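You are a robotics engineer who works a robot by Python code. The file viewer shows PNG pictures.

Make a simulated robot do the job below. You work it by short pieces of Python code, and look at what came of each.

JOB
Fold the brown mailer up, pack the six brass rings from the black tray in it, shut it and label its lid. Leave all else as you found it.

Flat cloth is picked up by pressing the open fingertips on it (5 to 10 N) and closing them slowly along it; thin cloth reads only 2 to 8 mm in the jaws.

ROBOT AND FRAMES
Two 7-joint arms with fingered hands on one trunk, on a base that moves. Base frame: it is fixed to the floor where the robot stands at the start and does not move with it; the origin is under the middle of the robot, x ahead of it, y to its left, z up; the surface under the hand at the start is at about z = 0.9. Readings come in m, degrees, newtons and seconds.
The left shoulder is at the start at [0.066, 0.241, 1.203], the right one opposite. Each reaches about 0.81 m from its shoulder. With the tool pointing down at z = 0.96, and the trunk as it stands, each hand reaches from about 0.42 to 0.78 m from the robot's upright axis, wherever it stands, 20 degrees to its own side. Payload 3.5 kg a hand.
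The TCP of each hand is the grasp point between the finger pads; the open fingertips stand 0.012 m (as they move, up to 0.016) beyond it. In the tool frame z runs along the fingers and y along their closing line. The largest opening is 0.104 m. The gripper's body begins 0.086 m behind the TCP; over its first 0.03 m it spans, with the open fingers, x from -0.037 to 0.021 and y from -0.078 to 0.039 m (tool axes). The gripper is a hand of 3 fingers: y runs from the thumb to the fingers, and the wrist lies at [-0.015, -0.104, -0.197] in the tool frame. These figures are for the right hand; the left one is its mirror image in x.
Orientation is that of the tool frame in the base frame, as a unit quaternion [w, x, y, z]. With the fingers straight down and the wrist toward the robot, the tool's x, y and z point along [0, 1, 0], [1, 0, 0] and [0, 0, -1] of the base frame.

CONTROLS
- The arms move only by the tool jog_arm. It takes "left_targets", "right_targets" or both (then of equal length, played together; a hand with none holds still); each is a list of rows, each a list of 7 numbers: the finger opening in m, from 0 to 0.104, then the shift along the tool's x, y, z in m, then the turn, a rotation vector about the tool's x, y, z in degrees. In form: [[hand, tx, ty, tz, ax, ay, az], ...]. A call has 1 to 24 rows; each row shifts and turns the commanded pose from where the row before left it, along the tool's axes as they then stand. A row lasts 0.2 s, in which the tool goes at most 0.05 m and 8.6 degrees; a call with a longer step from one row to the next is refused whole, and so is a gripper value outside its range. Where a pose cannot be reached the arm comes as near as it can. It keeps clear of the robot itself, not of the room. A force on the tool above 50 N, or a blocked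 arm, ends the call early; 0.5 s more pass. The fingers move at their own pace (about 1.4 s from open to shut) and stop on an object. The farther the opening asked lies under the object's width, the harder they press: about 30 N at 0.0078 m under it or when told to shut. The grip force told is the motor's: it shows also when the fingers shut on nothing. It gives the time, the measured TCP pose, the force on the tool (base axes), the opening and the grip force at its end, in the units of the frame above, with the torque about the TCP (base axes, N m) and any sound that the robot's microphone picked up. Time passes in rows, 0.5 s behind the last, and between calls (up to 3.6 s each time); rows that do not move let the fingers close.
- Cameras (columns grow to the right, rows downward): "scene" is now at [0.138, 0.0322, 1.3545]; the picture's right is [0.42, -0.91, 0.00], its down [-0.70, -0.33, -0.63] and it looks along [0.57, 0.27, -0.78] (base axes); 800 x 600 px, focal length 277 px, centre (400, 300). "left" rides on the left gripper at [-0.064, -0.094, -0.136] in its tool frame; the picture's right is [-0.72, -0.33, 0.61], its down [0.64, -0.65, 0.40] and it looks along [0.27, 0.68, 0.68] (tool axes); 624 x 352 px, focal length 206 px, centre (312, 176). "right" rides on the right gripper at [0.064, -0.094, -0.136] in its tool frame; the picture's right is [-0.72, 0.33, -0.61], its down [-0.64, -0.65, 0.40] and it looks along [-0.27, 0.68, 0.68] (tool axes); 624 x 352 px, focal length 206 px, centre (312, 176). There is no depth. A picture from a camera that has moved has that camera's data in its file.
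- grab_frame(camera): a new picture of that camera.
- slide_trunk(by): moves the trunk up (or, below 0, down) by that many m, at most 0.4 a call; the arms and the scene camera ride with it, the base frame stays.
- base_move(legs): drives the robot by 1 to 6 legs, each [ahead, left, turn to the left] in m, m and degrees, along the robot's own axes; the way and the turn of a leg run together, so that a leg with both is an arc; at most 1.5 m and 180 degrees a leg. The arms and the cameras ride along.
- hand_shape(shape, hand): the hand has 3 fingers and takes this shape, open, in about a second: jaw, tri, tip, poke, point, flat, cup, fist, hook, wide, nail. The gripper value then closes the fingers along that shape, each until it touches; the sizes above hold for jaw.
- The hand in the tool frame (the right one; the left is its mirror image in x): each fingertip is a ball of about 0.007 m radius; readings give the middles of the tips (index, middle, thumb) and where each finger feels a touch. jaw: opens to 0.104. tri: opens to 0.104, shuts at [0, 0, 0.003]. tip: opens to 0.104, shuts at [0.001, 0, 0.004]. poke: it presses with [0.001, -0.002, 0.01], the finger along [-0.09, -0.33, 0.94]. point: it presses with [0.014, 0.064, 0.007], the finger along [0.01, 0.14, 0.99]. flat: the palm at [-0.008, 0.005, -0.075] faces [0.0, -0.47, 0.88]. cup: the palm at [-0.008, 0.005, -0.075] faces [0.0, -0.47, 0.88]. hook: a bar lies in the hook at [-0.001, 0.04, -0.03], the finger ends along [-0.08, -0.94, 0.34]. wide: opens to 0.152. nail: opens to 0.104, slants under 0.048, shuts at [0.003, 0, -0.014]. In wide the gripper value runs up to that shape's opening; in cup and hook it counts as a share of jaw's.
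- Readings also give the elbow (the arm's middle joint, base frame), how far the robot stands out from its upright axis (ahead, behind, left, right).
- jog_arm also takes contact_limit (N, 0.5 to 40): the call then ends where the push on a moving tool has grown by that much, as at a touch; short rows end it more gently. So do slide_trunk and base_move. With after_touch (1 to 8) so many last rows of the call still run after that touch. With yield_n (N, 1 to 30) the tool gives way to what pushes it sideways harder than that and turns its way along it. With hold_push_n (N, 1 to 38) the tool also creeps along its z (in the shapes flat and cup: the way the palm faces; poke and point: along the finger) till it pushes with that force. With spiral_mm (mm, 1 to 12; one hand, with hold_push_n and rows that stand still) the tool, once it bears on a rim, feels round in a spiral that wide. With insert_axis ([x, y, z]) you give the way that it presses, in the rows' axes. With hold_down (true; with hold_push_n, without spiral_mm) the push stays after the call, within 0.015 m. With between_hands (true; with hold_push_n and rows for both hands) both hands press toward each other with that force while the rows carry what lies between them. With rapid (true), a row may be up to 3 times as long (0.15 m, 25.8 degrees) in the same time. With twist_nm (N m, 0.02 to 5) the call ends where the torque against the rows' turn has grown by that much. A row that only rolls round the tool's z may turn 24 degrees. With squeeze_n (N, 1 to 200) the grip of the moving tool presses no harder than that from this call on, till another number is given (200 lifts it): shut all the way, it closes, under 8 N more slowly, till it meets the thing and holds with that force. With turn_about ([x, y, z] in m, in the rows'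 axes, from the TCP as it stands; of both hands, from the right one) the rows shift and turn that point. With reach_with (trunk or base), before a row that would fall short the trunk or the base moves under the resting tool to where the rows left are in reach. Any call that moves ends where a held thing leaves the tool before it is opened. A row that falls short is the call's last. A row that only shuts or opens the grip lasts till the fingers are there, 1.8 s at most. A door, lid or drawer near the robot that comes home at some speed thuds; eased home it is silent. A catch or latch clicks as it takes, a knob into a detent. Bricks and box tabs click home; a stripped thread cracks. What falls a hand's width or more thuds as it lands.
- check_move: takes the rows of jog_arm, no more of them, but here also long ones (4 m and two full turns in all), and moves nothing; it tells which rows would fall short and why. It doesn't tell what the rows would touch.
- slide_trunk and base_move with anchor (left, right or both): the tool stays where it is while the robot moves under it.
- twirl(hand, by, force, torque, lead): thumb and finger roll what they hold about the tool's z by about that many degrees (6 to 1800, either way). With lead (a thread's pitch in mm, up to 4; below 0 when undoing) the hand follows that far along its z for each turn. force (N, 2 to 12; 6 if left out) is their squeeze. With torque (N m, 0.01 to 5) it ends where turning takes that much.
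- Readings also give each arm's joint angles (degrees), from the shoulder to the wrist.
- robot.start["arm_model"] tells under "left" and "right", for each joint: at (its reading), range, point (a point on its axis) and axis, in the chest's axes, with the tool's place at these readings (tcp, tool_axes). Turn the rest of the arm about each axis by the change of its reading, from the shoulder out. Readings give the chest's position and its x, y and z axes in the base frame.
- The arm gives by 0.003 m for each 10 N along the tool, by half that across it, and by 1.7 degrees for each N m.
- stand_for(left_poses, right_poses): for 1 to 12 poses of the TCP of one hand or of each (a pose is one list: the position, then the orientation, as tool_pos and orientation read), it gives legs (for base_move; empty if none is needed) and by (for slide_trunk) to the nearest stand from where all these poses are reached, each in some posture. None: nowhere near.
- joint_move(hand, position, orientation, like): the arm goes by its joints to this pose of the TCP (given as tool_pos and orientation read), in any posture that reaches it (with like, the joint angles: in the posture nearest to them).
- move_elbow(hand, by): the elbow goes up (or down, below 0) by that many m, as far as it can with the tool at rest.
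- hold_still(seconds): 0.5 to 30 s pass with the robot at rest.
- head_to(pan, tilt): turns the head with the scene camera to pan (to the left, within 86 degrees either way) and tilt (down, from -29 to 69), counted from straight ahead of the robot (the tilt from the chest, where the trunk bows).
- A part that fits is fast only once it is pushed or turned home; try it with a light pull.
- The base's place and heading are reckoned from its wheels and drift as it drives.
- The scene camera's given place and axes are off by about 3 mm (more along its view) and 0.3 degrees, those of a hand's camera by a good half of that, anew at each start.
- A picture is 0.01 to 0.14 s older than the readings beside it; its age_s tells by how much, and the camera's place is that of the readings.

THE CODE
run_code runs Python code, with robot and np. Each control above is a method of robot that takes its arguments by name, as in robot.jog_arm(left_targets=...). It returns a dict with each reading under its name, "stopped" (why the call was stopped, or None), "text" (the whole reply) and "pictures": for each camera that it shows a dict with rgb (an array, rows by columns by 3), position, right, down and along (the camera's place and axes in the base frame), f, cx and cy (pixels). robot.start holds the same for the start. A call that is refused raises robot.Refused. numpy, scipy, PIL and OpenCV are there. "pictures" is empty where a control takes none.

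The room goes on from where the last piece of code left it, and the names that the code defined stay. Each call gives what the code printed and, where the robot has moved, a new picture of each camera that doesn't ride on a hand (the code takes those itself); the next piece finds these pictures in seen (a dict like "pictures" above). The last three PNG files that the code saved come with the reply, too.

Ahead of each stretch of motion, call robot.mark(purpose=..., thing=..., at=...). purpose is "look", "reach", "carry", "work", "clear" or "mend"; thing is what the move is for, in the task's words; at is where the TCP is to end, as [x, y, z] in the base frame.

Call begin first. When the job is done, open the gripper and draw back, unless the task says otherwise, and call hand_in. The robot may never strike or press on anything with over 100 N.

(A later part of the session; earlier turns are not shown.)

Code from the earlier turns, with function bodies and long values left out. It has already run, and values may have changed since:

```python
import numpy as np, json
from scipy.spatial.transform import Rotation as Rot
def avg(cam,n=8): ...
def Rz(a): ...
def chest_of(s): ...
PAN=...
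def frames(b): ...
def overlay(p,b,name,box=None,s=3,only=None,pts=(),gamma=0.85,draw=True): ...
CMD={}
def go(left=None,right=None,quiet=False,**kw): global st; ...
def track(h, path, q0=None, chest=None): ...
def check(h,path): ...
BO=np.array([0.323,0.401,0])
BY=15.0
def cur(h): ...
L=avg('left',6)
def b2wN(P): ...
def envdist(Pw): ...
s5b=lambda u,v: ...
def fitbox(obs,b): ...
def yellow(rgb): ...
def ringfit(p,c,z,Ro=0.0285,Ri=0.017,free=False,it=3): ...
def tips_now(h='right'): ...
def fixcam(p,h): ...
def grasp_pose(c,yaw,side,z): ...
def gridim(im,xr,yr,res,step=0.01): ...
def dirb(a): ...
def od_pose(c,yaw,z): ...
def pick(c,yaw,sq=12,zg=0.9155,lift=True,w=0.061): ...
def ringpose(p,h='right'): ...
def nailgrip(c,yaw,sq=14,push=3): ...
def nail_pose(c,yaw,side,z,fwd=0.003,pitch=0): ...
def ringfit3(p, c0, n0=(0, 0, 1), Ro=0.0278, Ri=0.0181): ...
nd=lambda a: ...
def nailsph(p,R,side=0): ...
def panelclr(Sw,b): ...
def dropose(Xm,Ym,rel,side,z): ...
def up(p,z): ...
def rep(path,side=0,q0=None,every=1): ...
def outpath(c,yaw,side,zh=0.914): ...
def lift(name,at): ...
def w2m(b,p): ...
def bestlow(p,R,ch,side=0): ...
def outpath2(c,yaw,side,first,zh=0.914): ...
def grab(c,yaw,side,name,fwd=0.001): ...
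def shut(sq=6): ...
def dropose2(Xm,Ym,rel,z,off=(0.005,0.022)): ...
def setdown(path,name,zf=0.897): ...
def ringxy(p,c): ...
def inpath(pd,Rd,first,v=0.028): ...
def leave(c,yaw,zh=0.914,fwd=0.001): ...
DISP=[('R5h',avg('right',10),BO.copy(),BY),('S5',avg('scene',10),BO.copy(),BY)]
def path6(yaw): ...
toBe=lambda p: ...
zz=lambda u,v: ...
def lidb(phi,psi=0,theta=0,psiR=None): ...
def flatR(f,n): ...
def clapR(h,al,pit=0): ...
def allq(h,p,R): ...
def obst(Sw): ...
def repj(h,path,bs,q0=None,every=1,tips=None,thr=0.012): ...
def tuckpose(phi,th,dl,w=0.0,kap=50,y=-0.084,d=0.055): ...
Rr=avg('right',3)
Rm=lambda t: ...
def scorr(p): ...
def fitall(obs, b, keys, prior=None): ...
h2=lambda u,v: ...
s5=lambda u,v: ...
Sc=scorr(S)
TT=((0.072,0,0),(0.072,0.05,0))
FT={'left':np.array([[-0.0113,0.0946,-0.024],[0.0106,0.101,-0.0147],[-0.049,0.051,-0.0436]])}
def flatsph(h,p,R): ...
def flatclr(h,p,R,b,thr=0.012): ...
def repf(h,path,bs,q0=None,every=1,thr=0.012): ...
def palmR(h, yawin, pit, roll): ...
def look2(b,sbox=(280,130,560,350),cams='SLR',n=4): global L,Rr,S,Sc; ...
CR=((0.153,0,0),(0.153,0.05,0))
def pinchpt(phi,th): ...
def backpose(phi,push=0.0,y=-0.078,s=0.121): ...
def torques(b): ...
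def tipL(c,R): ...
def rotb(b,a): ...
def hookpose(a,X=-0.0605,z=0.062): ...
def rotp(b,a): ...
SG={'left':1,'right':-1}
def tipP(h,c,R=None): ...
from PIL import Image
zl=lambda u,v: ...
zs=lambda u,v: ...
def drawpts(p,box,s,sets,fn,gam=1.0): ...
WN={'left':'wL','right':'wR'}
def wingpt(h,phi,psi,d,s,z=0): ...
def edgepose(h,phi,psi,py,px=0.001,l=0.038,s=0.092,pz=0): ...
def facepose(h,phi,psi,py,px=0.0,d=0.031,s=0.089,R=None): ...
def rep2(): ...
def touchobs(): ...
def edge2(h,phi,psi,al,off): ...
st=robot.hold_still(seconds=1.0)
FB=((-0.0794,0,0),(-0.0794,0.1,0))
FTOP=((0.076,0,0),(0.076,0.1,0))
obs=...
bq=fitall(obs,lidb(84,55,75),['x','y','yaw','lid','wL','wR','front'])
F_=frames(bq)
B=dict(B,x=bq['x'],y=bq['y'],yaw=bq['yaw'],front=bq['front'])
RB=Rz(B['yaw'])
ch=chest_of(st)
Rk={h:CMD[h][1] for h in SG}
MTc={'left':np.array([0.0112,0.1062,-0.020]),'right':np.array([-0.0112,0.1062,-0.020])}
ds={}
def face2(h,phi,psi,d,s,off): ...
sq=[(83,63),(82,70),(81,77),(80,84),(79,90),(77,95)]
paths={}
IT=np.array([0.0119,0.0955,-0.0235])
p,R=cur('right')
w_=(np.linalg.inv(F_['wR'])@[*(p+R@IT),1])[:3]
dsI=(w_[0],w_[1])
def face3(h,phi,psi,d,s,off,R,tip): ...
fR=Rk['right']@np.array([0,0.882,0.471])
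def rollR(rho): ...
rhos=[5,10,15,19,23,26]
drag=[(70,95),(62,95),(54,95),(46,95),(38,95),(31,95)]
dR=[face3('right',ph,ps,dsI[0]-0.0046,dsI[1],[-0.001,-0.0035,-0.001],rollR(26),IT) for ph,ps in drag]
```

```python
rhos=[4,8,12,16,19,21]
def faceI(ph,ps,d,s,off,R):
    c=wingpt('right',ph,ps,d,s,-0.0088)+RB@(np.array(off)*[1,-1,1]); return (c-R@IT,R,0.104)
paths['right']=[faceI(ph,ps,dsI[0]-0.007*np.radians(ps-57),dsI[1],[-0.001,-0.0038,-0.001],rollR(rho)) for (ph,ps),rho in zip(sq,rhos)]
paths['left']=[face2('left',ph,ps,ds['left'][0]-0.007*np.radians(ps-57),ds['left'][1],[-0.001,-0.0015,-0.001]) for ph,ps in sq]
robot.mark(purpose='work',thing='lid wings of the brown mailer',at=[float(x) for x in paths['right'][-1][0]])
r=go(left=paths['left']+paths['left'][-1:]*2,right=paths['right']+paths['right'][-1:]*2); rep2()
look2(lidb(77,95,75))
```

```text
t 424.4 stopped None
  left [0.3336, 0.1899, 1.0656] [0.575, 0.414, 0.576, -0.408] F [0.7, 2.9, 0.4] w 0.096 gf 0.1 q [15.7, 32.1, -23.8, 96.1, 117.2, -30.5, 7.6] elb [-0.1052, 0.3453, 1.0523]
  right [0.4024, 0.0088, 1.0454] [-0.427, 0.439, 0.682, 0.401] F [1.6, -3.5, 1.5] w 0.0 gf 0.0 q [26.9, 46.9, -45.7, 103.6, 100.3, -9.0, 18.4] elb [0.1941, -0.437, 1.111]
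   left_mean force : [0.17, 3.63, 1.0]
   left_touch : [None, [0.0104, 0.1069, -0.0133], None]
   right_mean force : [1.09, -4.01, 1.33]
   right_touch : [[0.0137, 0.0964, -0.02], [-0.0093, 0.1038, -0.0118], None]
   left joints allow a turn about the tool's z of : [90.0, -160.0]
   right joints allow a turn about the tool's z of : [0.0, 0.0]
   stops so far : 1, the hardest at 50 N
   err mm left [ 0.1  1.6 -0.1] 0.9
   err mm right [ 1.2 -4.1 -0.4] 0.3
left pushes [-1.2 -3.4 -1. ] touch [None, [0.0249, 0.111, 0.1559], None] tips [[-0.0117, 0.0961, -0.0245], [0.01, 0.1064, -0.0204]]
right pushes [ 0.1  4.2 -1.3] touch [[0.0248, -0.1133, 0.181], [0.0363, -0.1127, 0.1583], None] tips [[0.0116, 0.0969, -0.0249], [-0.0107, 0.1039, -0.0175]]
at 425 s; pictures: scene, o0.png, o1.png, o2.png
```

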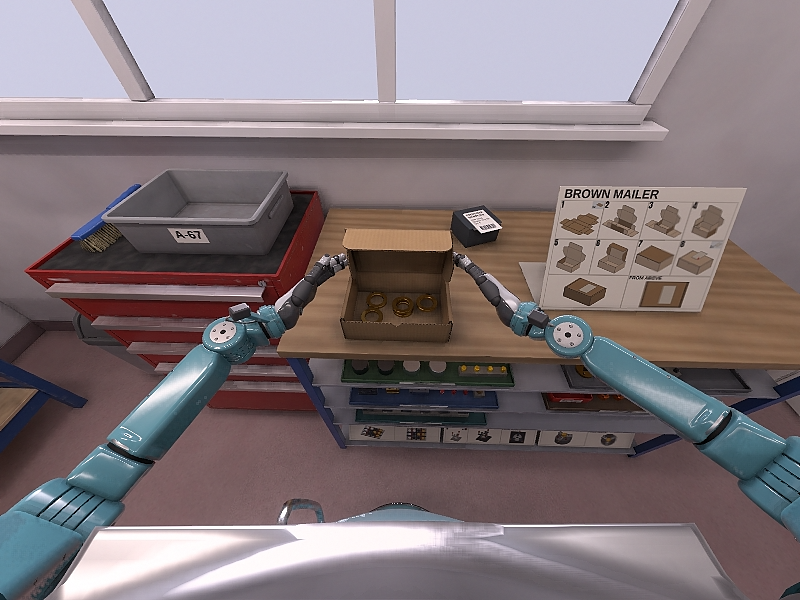

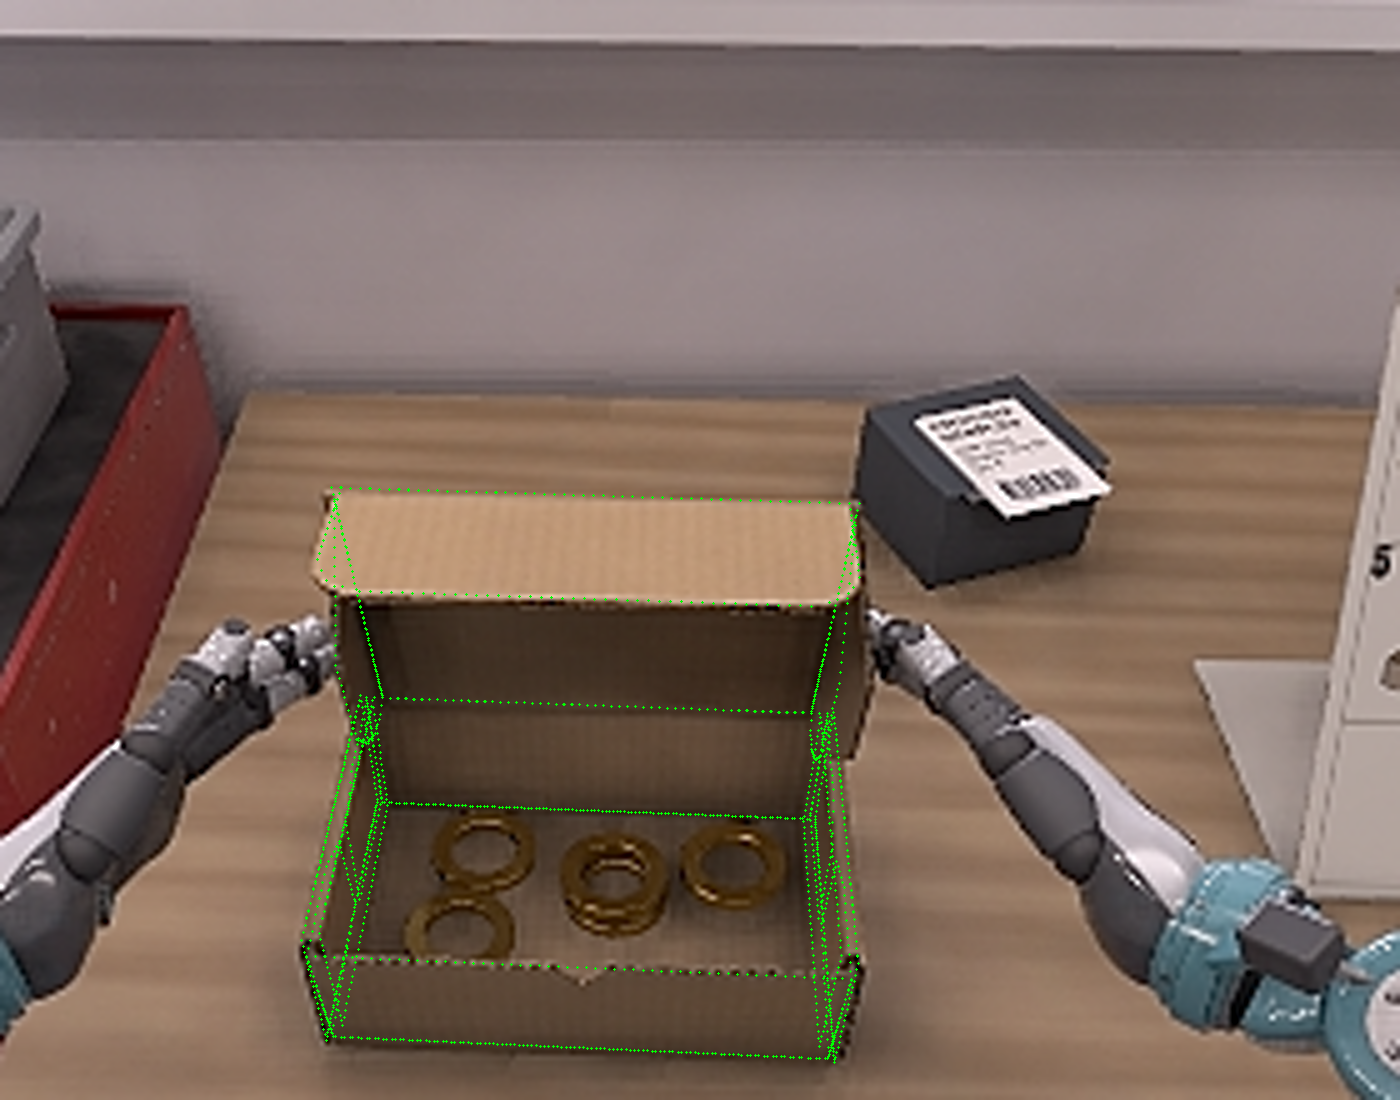

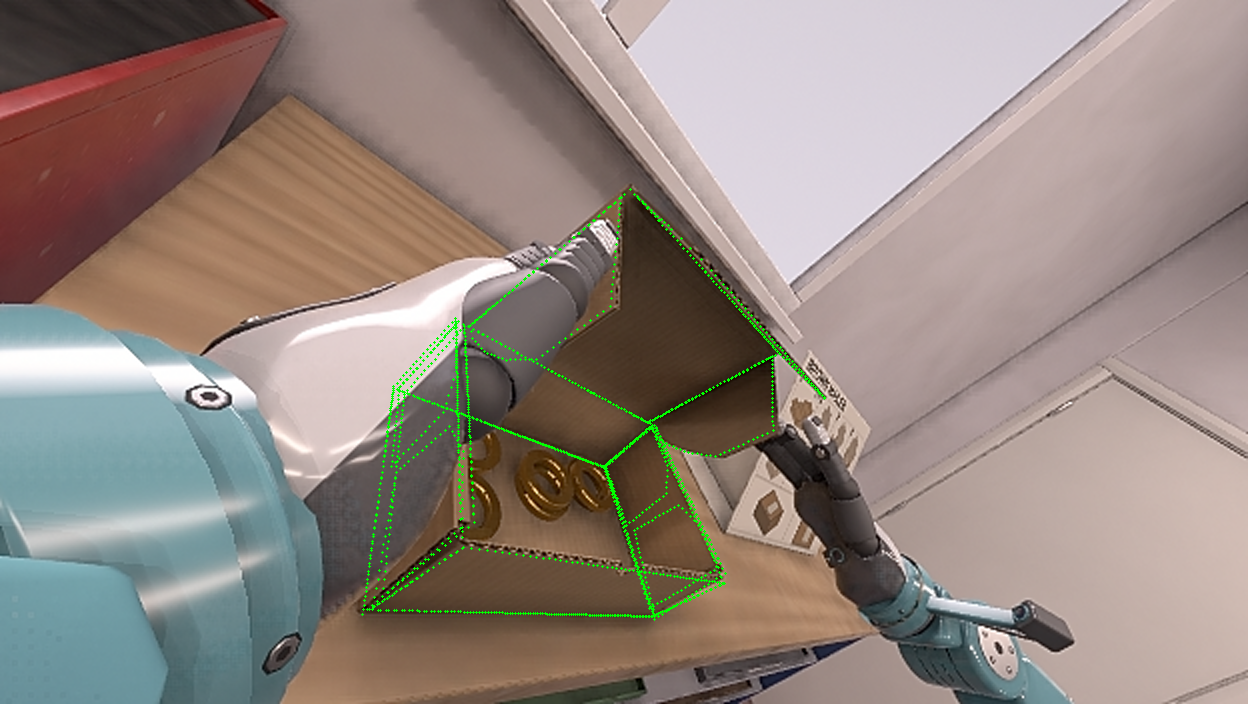

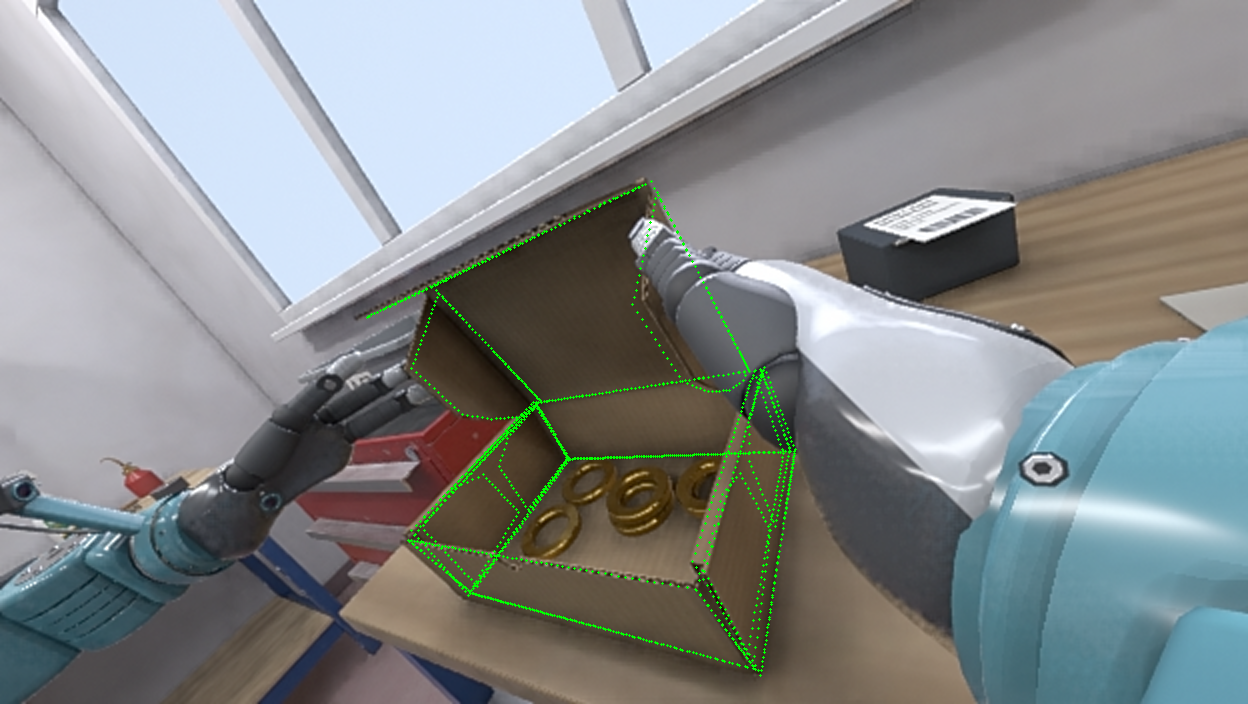

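```python
DISP.append(('Rclap3',avg('right',12),BO.copy(),BY))
obs=[(Sc,s5(843,1062),'m',(-0.0794,-0.1229,0)),(Sc,s5(866,963),'m',(-0.0794,-0.1229,0.081)),(Sc,s5(326,1043),'m',(-0.0794,0.1229,0)),(Sc,s5(302,943),'m',(-0.0794,0.1229,0.081)),
 (Sc,s5(335,660),'wL',((0.069,-0.122,0),(0.069,-0.066,0))),(Sc,s5(872,690),'wR',((0.069,0.122,0),(0.069,0.066,0))),(Sc,s5(853,757),'wR',(0.069,0.066,0)),
 (Sc,s5(450,600),'tuck',TT),(Sc,s5(740,607),'tuck',TT),(Sc,s5(400,494),'lid',CR),(Sc,s5(780,504),'lid',CR),
 (L,h2(778,433),'wR',(0.069,0.122,0)),(L,h2(621,307),'wL',(0.069,-0.122,0)),
 (Rr,h2(408,368),'wL',(0.069,-0.122,0)),(Rr,h2(644,298),'wR',(0.069,0.122,0))]
bq=fitall(obs,lidb(77,95,75,86),['x','y','yaw','lid','wL','wR'])
F_=frames(bq)
for h,ts in touchobs().items():
    for t in ts: print(h,np.round((np.linalg.inv(F_[WN[h]])@[*t,1])[:3],4))
print(np.round(PAN['eFR'][2],4).tolist())
overlay(Sc,bq,'o0.png',(320,210,480,350),8)
```

```text
res [-0.3  1.2  0.2  0.4  0.1  1.2 -0.3  0.4  0.4 -2.1 -2.1  0.3 -1.3 -1.1
 -0.5 -0.6  0.7  0.5 -2.   1.2  0.6  0.4  1.6  0.3]
shift [-3.4 -1.3] dyaw 0.55 phi 77.9 {'wL': 95.7, 'wR': 88.4}
left [ 0.0325 -0.0863 -0.0052]
right [ 0.0299  0.1113 -0.0015]
right [ 0.0234  0.0866 -0.0012]
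[[0.0, -0.003], [0.074, -0.003], [0.074, -0.058], [0.05, -0.072], [0.0, -0.075]]
at 425 s; pictures: o0.png
```

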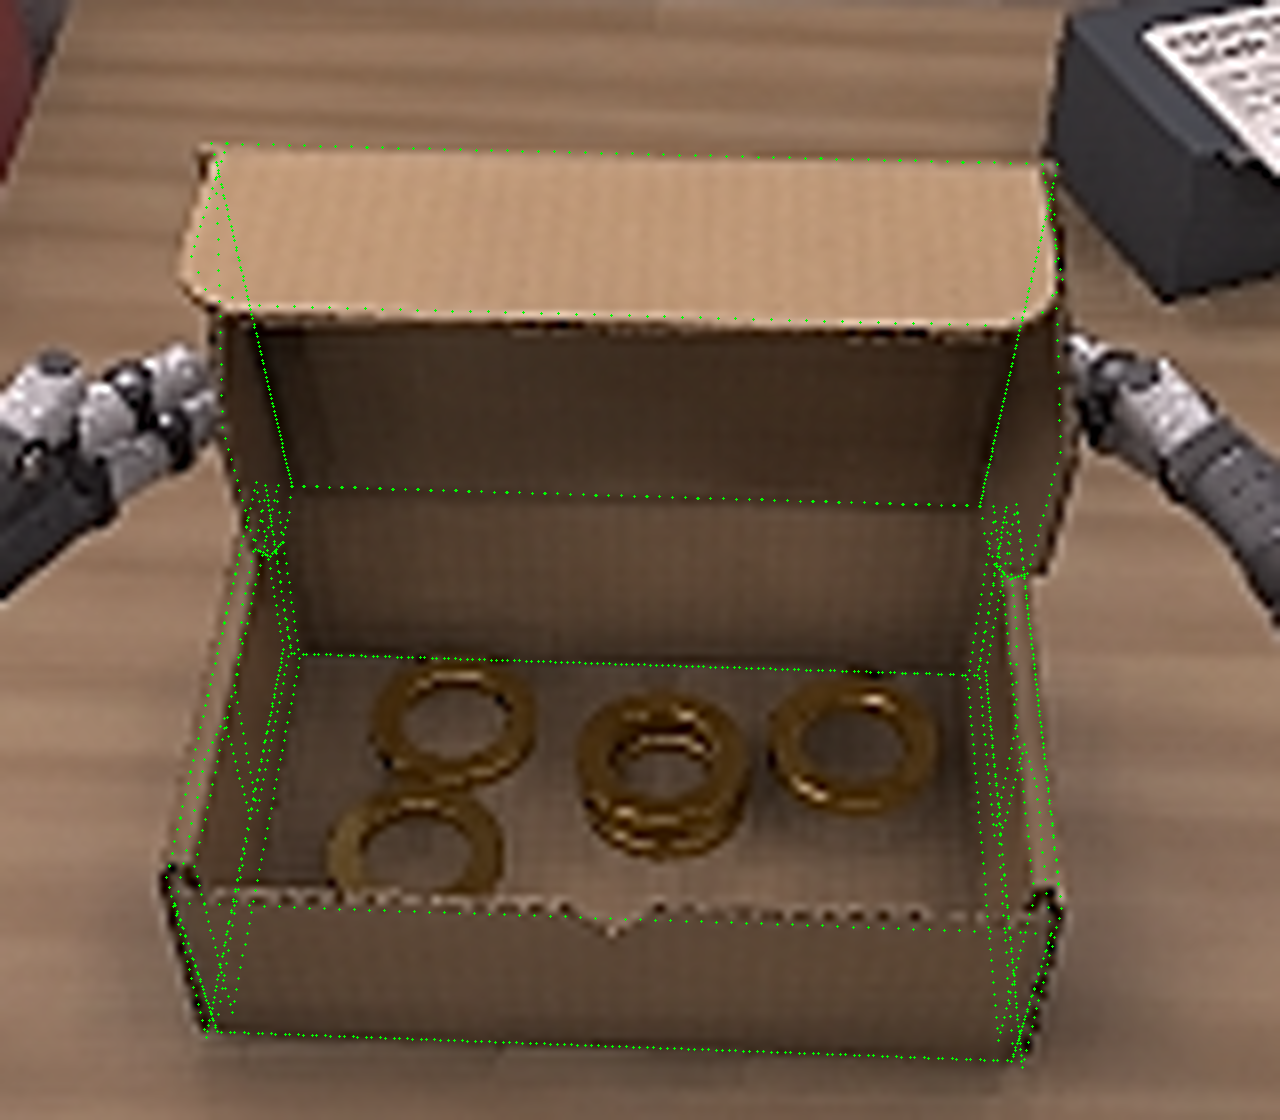

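```python
dL=ds['left'][0]-0.0046; dRr=dsI[0]-0.0046
def dragL(ph,ex=0): return face2('left',ph,95,dL,ds['left'][1],[-0.001,-0.0015-ex,-0.001])
def dragR(ph,ex=0): return faceI(ph,95,dRr,dsI[1],[-0.001,-0.0038-ex,-0.001],rollR(21))
phs=[76,74,71,67,62.5,58]
paths={'left':[dragL(ph,0.001) for ph in phs],'right':[dragR(ph,ex) for ph,ex in zip(phs,(0.003,0.005,0.006,0.006,0.006,0.006))]}
check('right',paths['right']); print(np.round(track('right',paths['right'],chest=ch)))
robot.mark(purpose='work',thing='lid of the brown mailer',at=[float(x) for x in paths['right'][-1][0]])
r=go(left=paths['left']+paths['left'][-1:]*2,right=paths['right']+paths['right'][-1:]*2); rep2()
look2(lidb(58,95,75))
overlay(Sc,lidb(58,95,75),'o0.png',(320,210,480,350),8)
```

```text
check right every row is in reach
right fingertips at the last pose, as now bent (base frame): [[0.463, 0.018, 1.057], [0.474, 0.021, 1.035], [0.423, -0.007, 1.085]]
[[ 28.  47. -48. 103. 100.  -8.  19.]
 [ 28.  47. -49. 104.  98.  -7.  21.]
 [ 27.  47. -48. 104.  97.  -7.  21.]
 [ 25.  47. -48. 105.  98.  -6.  20.]
 [ 24.  47. -48. 106. 100.  -6.  16.]
 [ 20.  45. -44. 106.  99.  -8.  15.]]
t 426.9 stopped None
  left [0.3109, 0.1815, 1.0423] [0.575, 0.415, 0.574, -0.41] F [-0.1, 0.8, 1.1] w 0.096 gf 0.0 q [10.5, 30.7, -21.5, 96.7, 118.5, -32.2, 2.8] elb [-0.1272, 0.3313, 1.0457]
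  right [0.3706, 0.0075, 1.0215] [-0.426, 0.44, 0.684, 0.396] F [0.5, -0.7, 0.1] w 0.0 gf 0.1 q [21.3, 47.1, -45.8, 106.4, 98.8, -6.4, 16.3] elb [0.1767, -0.4439, 1.1004]
   left_mean force : [0.05, 1.17, 0.51]
   left_touch : [None, [0.0101, 0.104, -0.009], None]
   right_mean force : [0.56, -1.01, 0.48]
   right_touch : [[0.0128, 0.0975, -0.0167], None, None]
   left joints allow a turn about the tool's z of : [90.0, -170.0]
   right joints allow a turn about the tool's z of : [0.0, 0.0]
   stops so far : 1, the hardest at 50 N
   err mm left [-1.7  0.4 -1.3] 0.6
   err mm right [ 0.5 -2.5 -0.9] 0.4
left pushes [-0.4 -1.1 -0.5] touch [None, [-0.0019, 0.1045, 0.1329], None] tips [[-0.0117, 0.0961, -0.0245], [0.0115, 0.1016, -0.014]]
right pushes [-0.2  1.1 -0.5] touch [[-0.0045, -0.1019, 0.1551], None, None] tips [[0.0128, 0.0944, -0.021], [-0.0095, 0.1072, -0.0202]]
at 427 s; pictures: scene, o1.png, o2.png, o0.png
```

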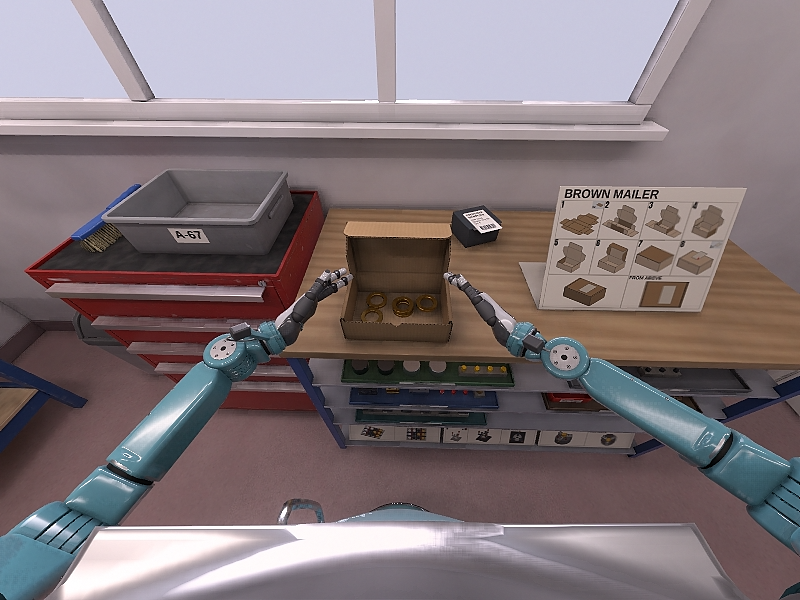

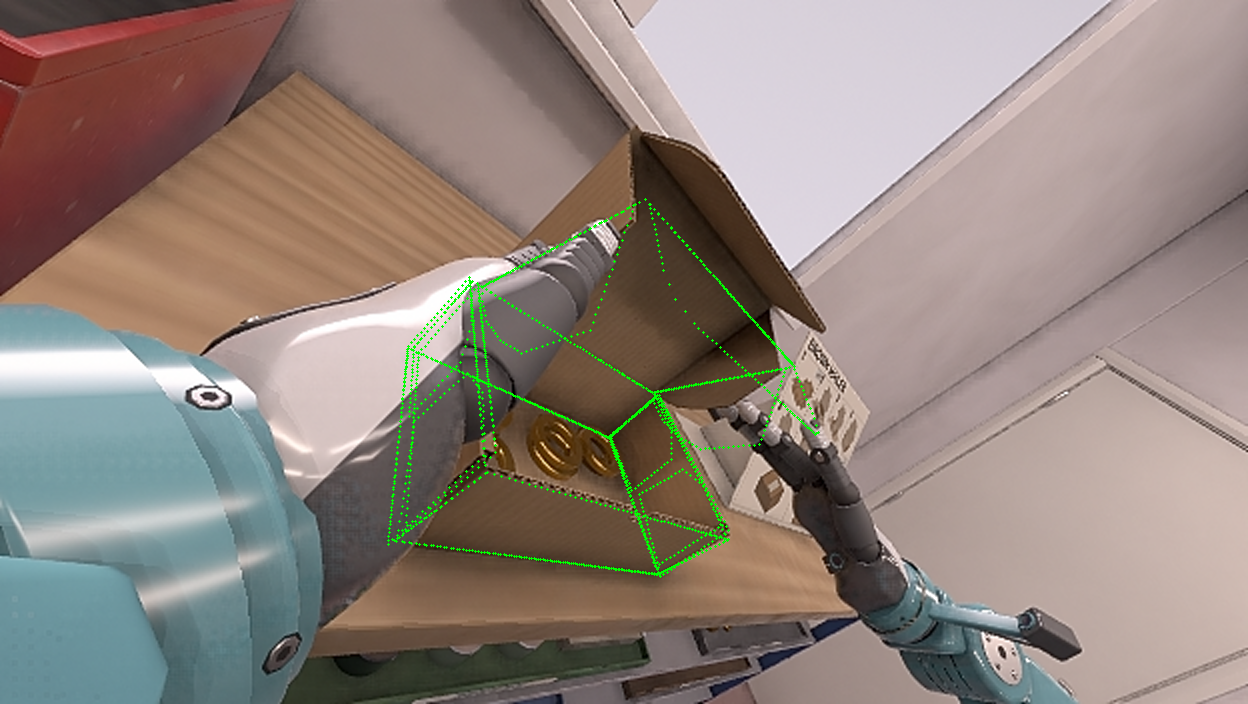

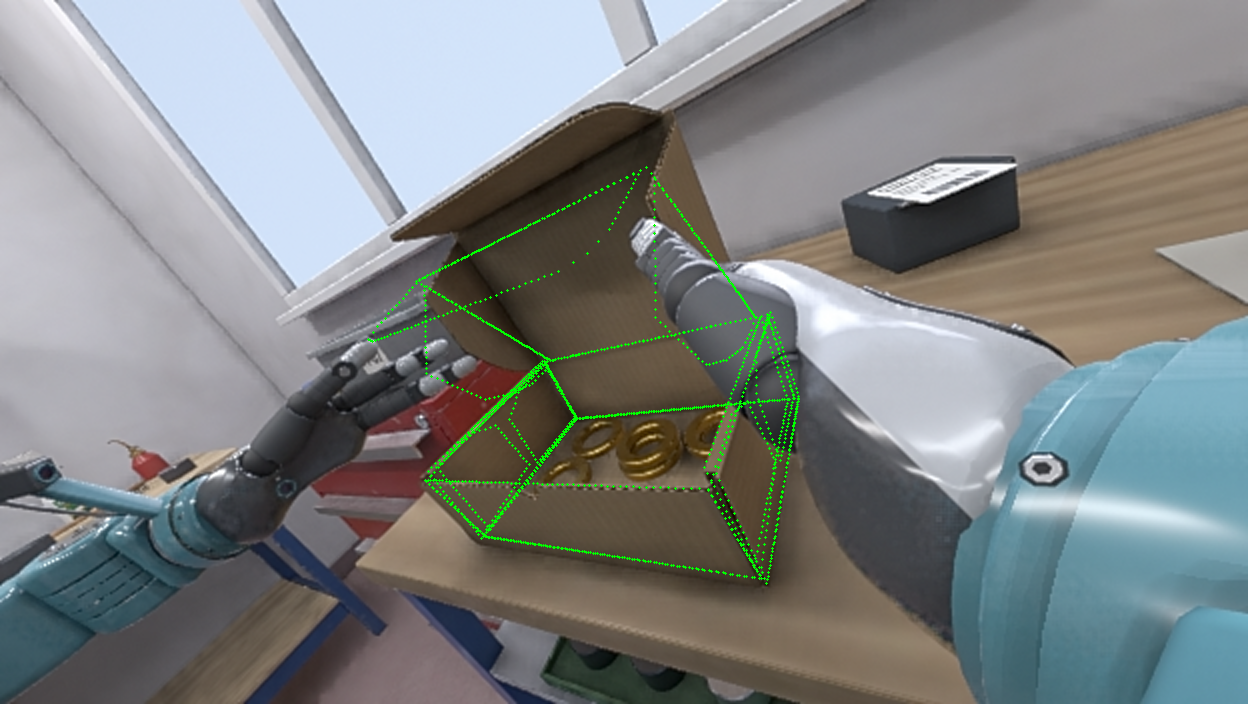

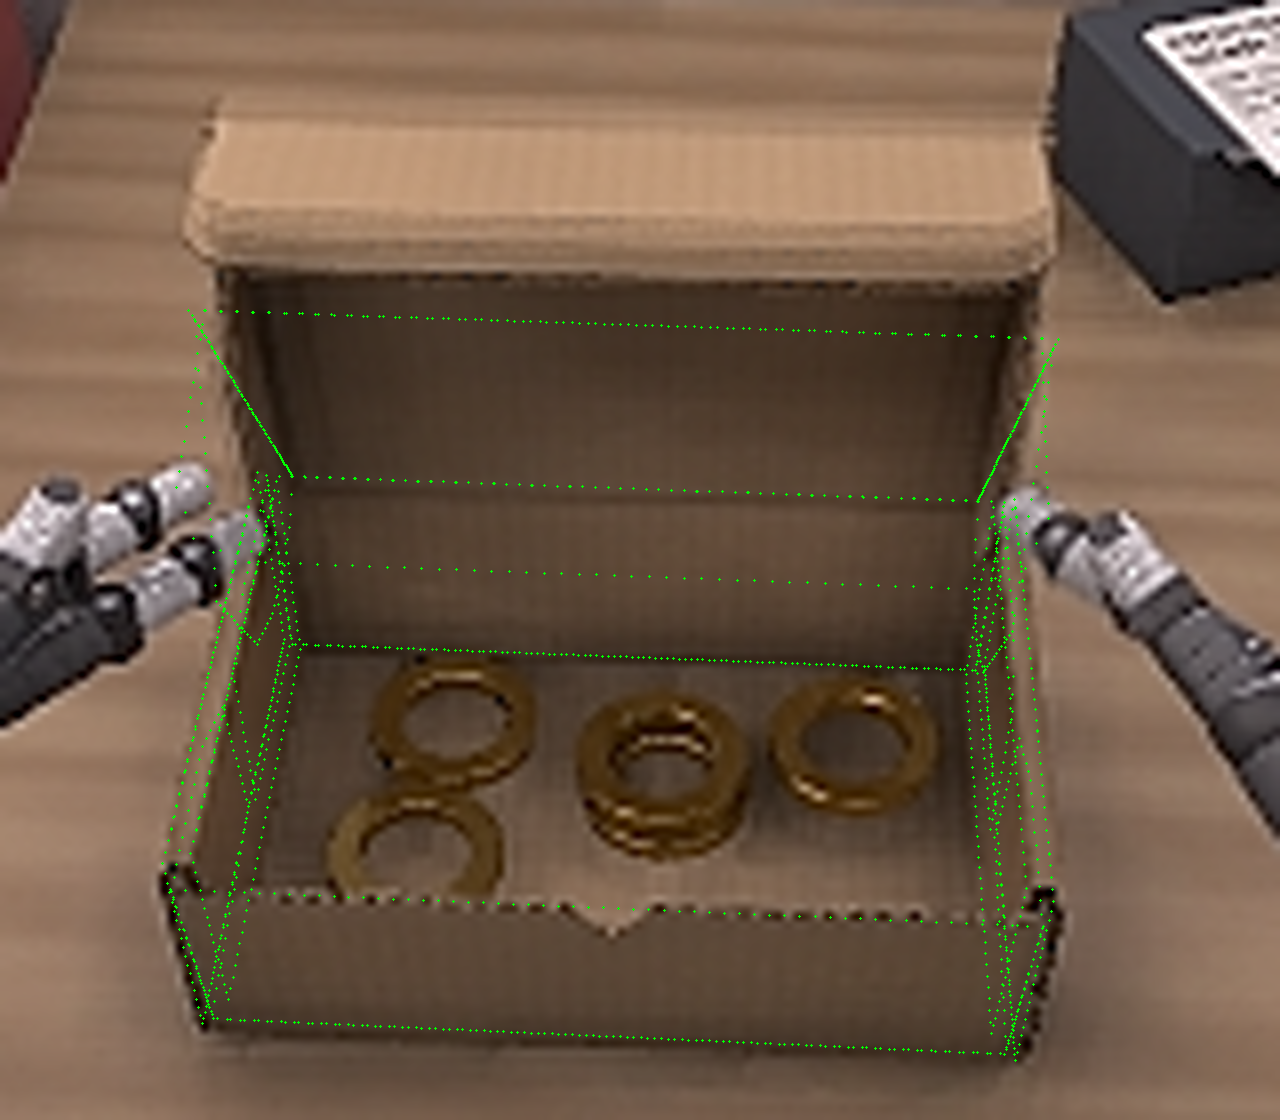

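```python
st=robot.hold_still(seconds=0.5); rep2()
look2(lidb(86,80,75))
overlay(Sc,lidb(86,80,75),'o0.png',(320,210,480,350),8)
```

```text
left pushes [ 0.5 -0.  -0.2] touch [None, [0.0072, 0.1147, 0.1344], None] tips [[-0.0117, 0.0961, -0.0245], [0.0104, 0.1062, -0.0217]]
right pushes [-0.1  1.  -0.9] touch [None, [0.0093, -0.1079, 0.1358], None] tips [[0.0104, 0.0938, -0.0197], [-0.0111, 0.1074, -0.0215]]
at 428 s; pictures: scene, o1.png, o2.png, o0.png
```

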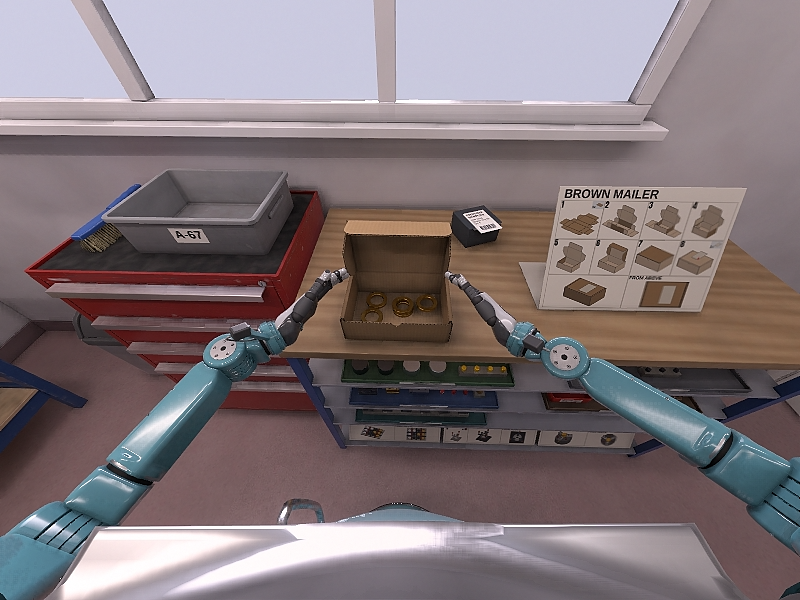

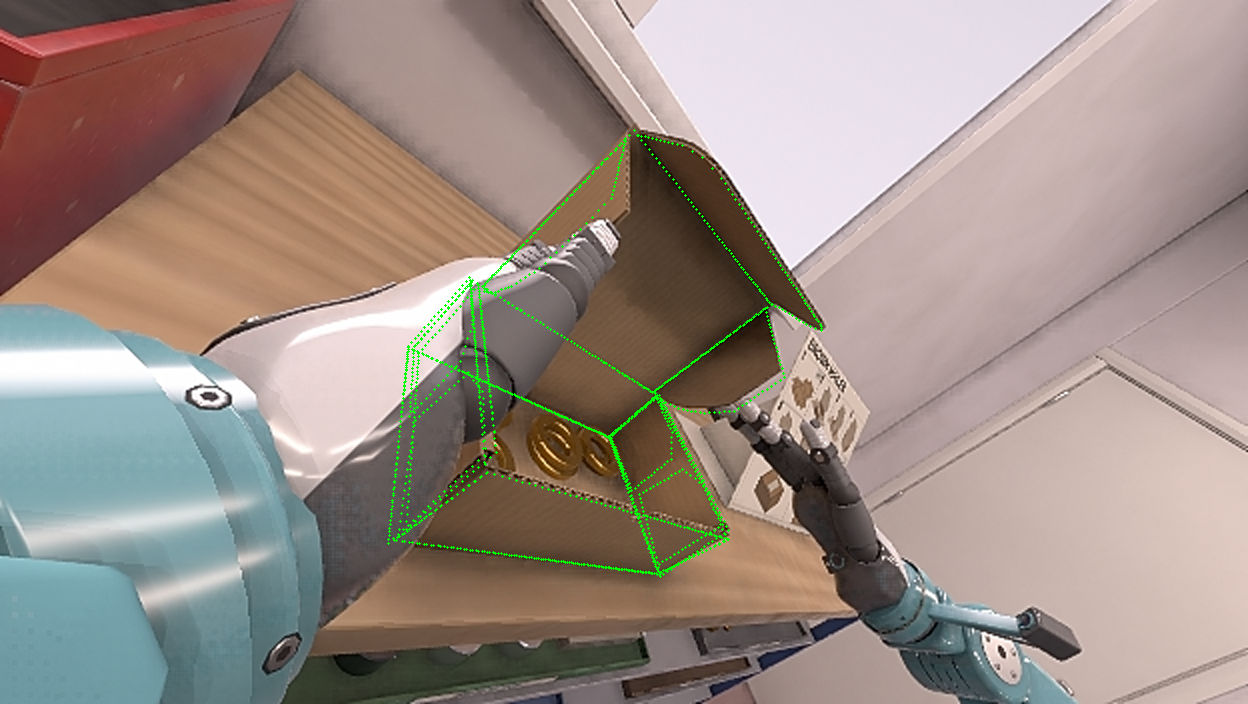

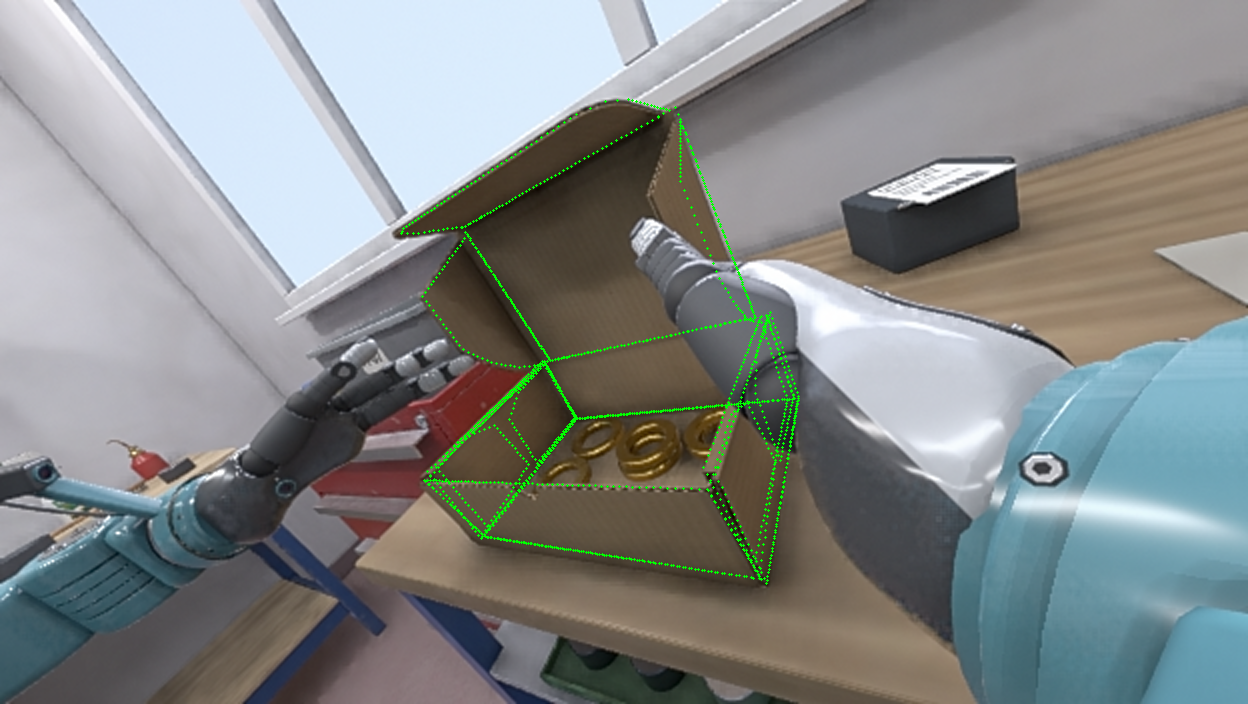

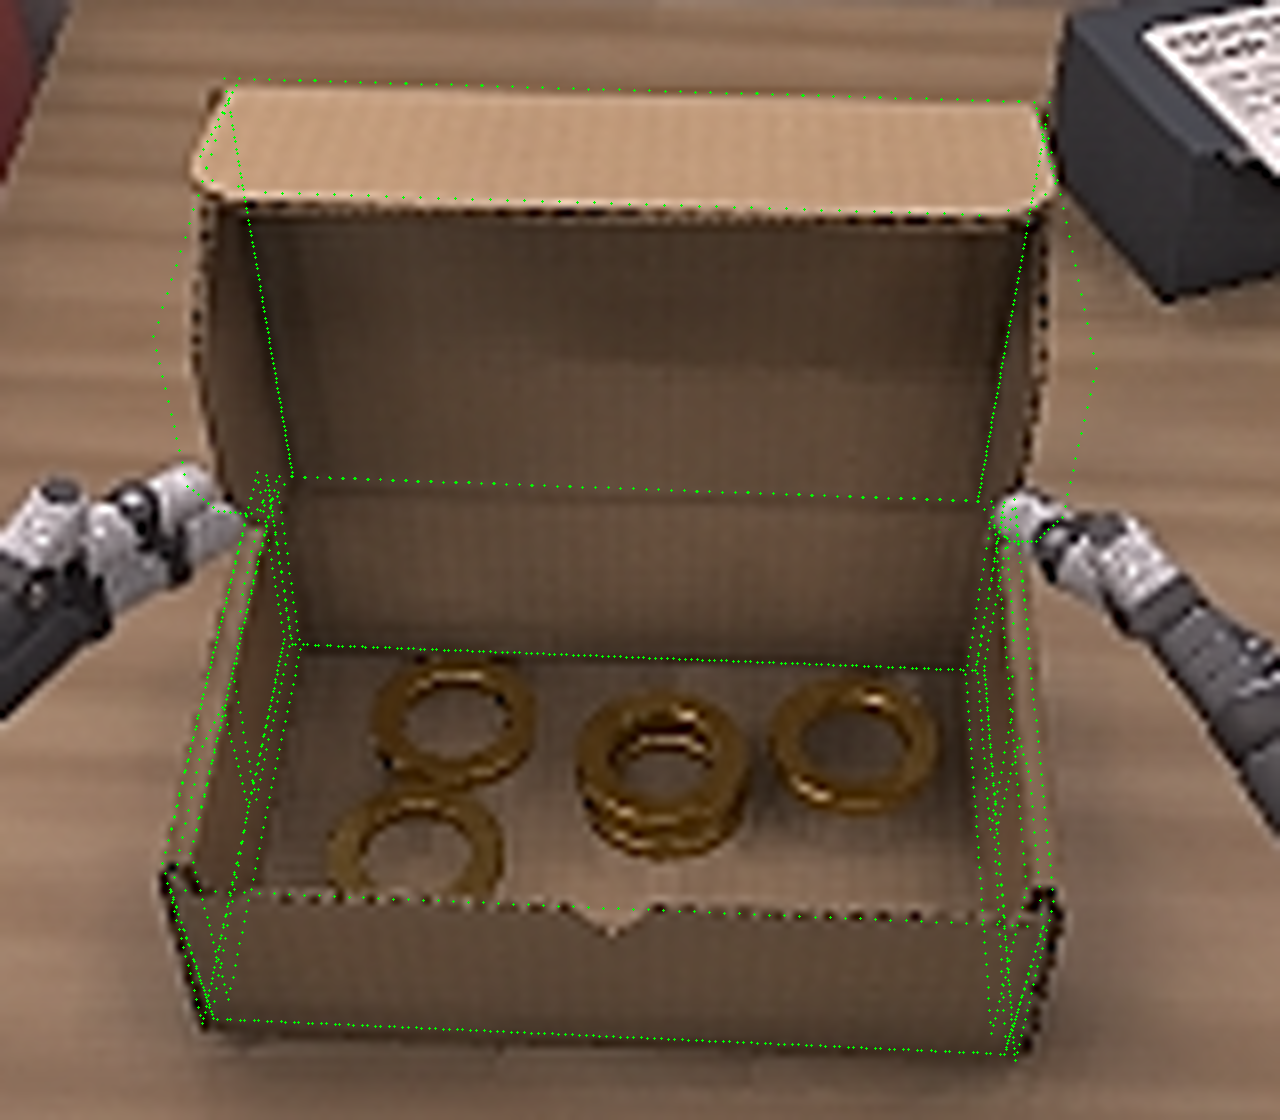

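```python
s8=lambda u,v:(320+u/8,210+v/8)
def crop(p,box,s,fn,gam=0.75):
    a=(np.clip(p['rgb']/255.,0,1)**gam*255).astype(np.uint8)
    Image.fromarray(a).crop(box).resize(((box[2]-box[0])*s,(box[3]-box[1])*s),Image.BICUBIC).save(fn)
bq=lidb(86,88,75,93)
overlay(L,bq,'o1.png',(180,50,440,300),5); overlay(Rr,bq,'o2.png',(180,40,440,300),5)
```

```text
at 428 s; pictures: o1.png, o2.png
```

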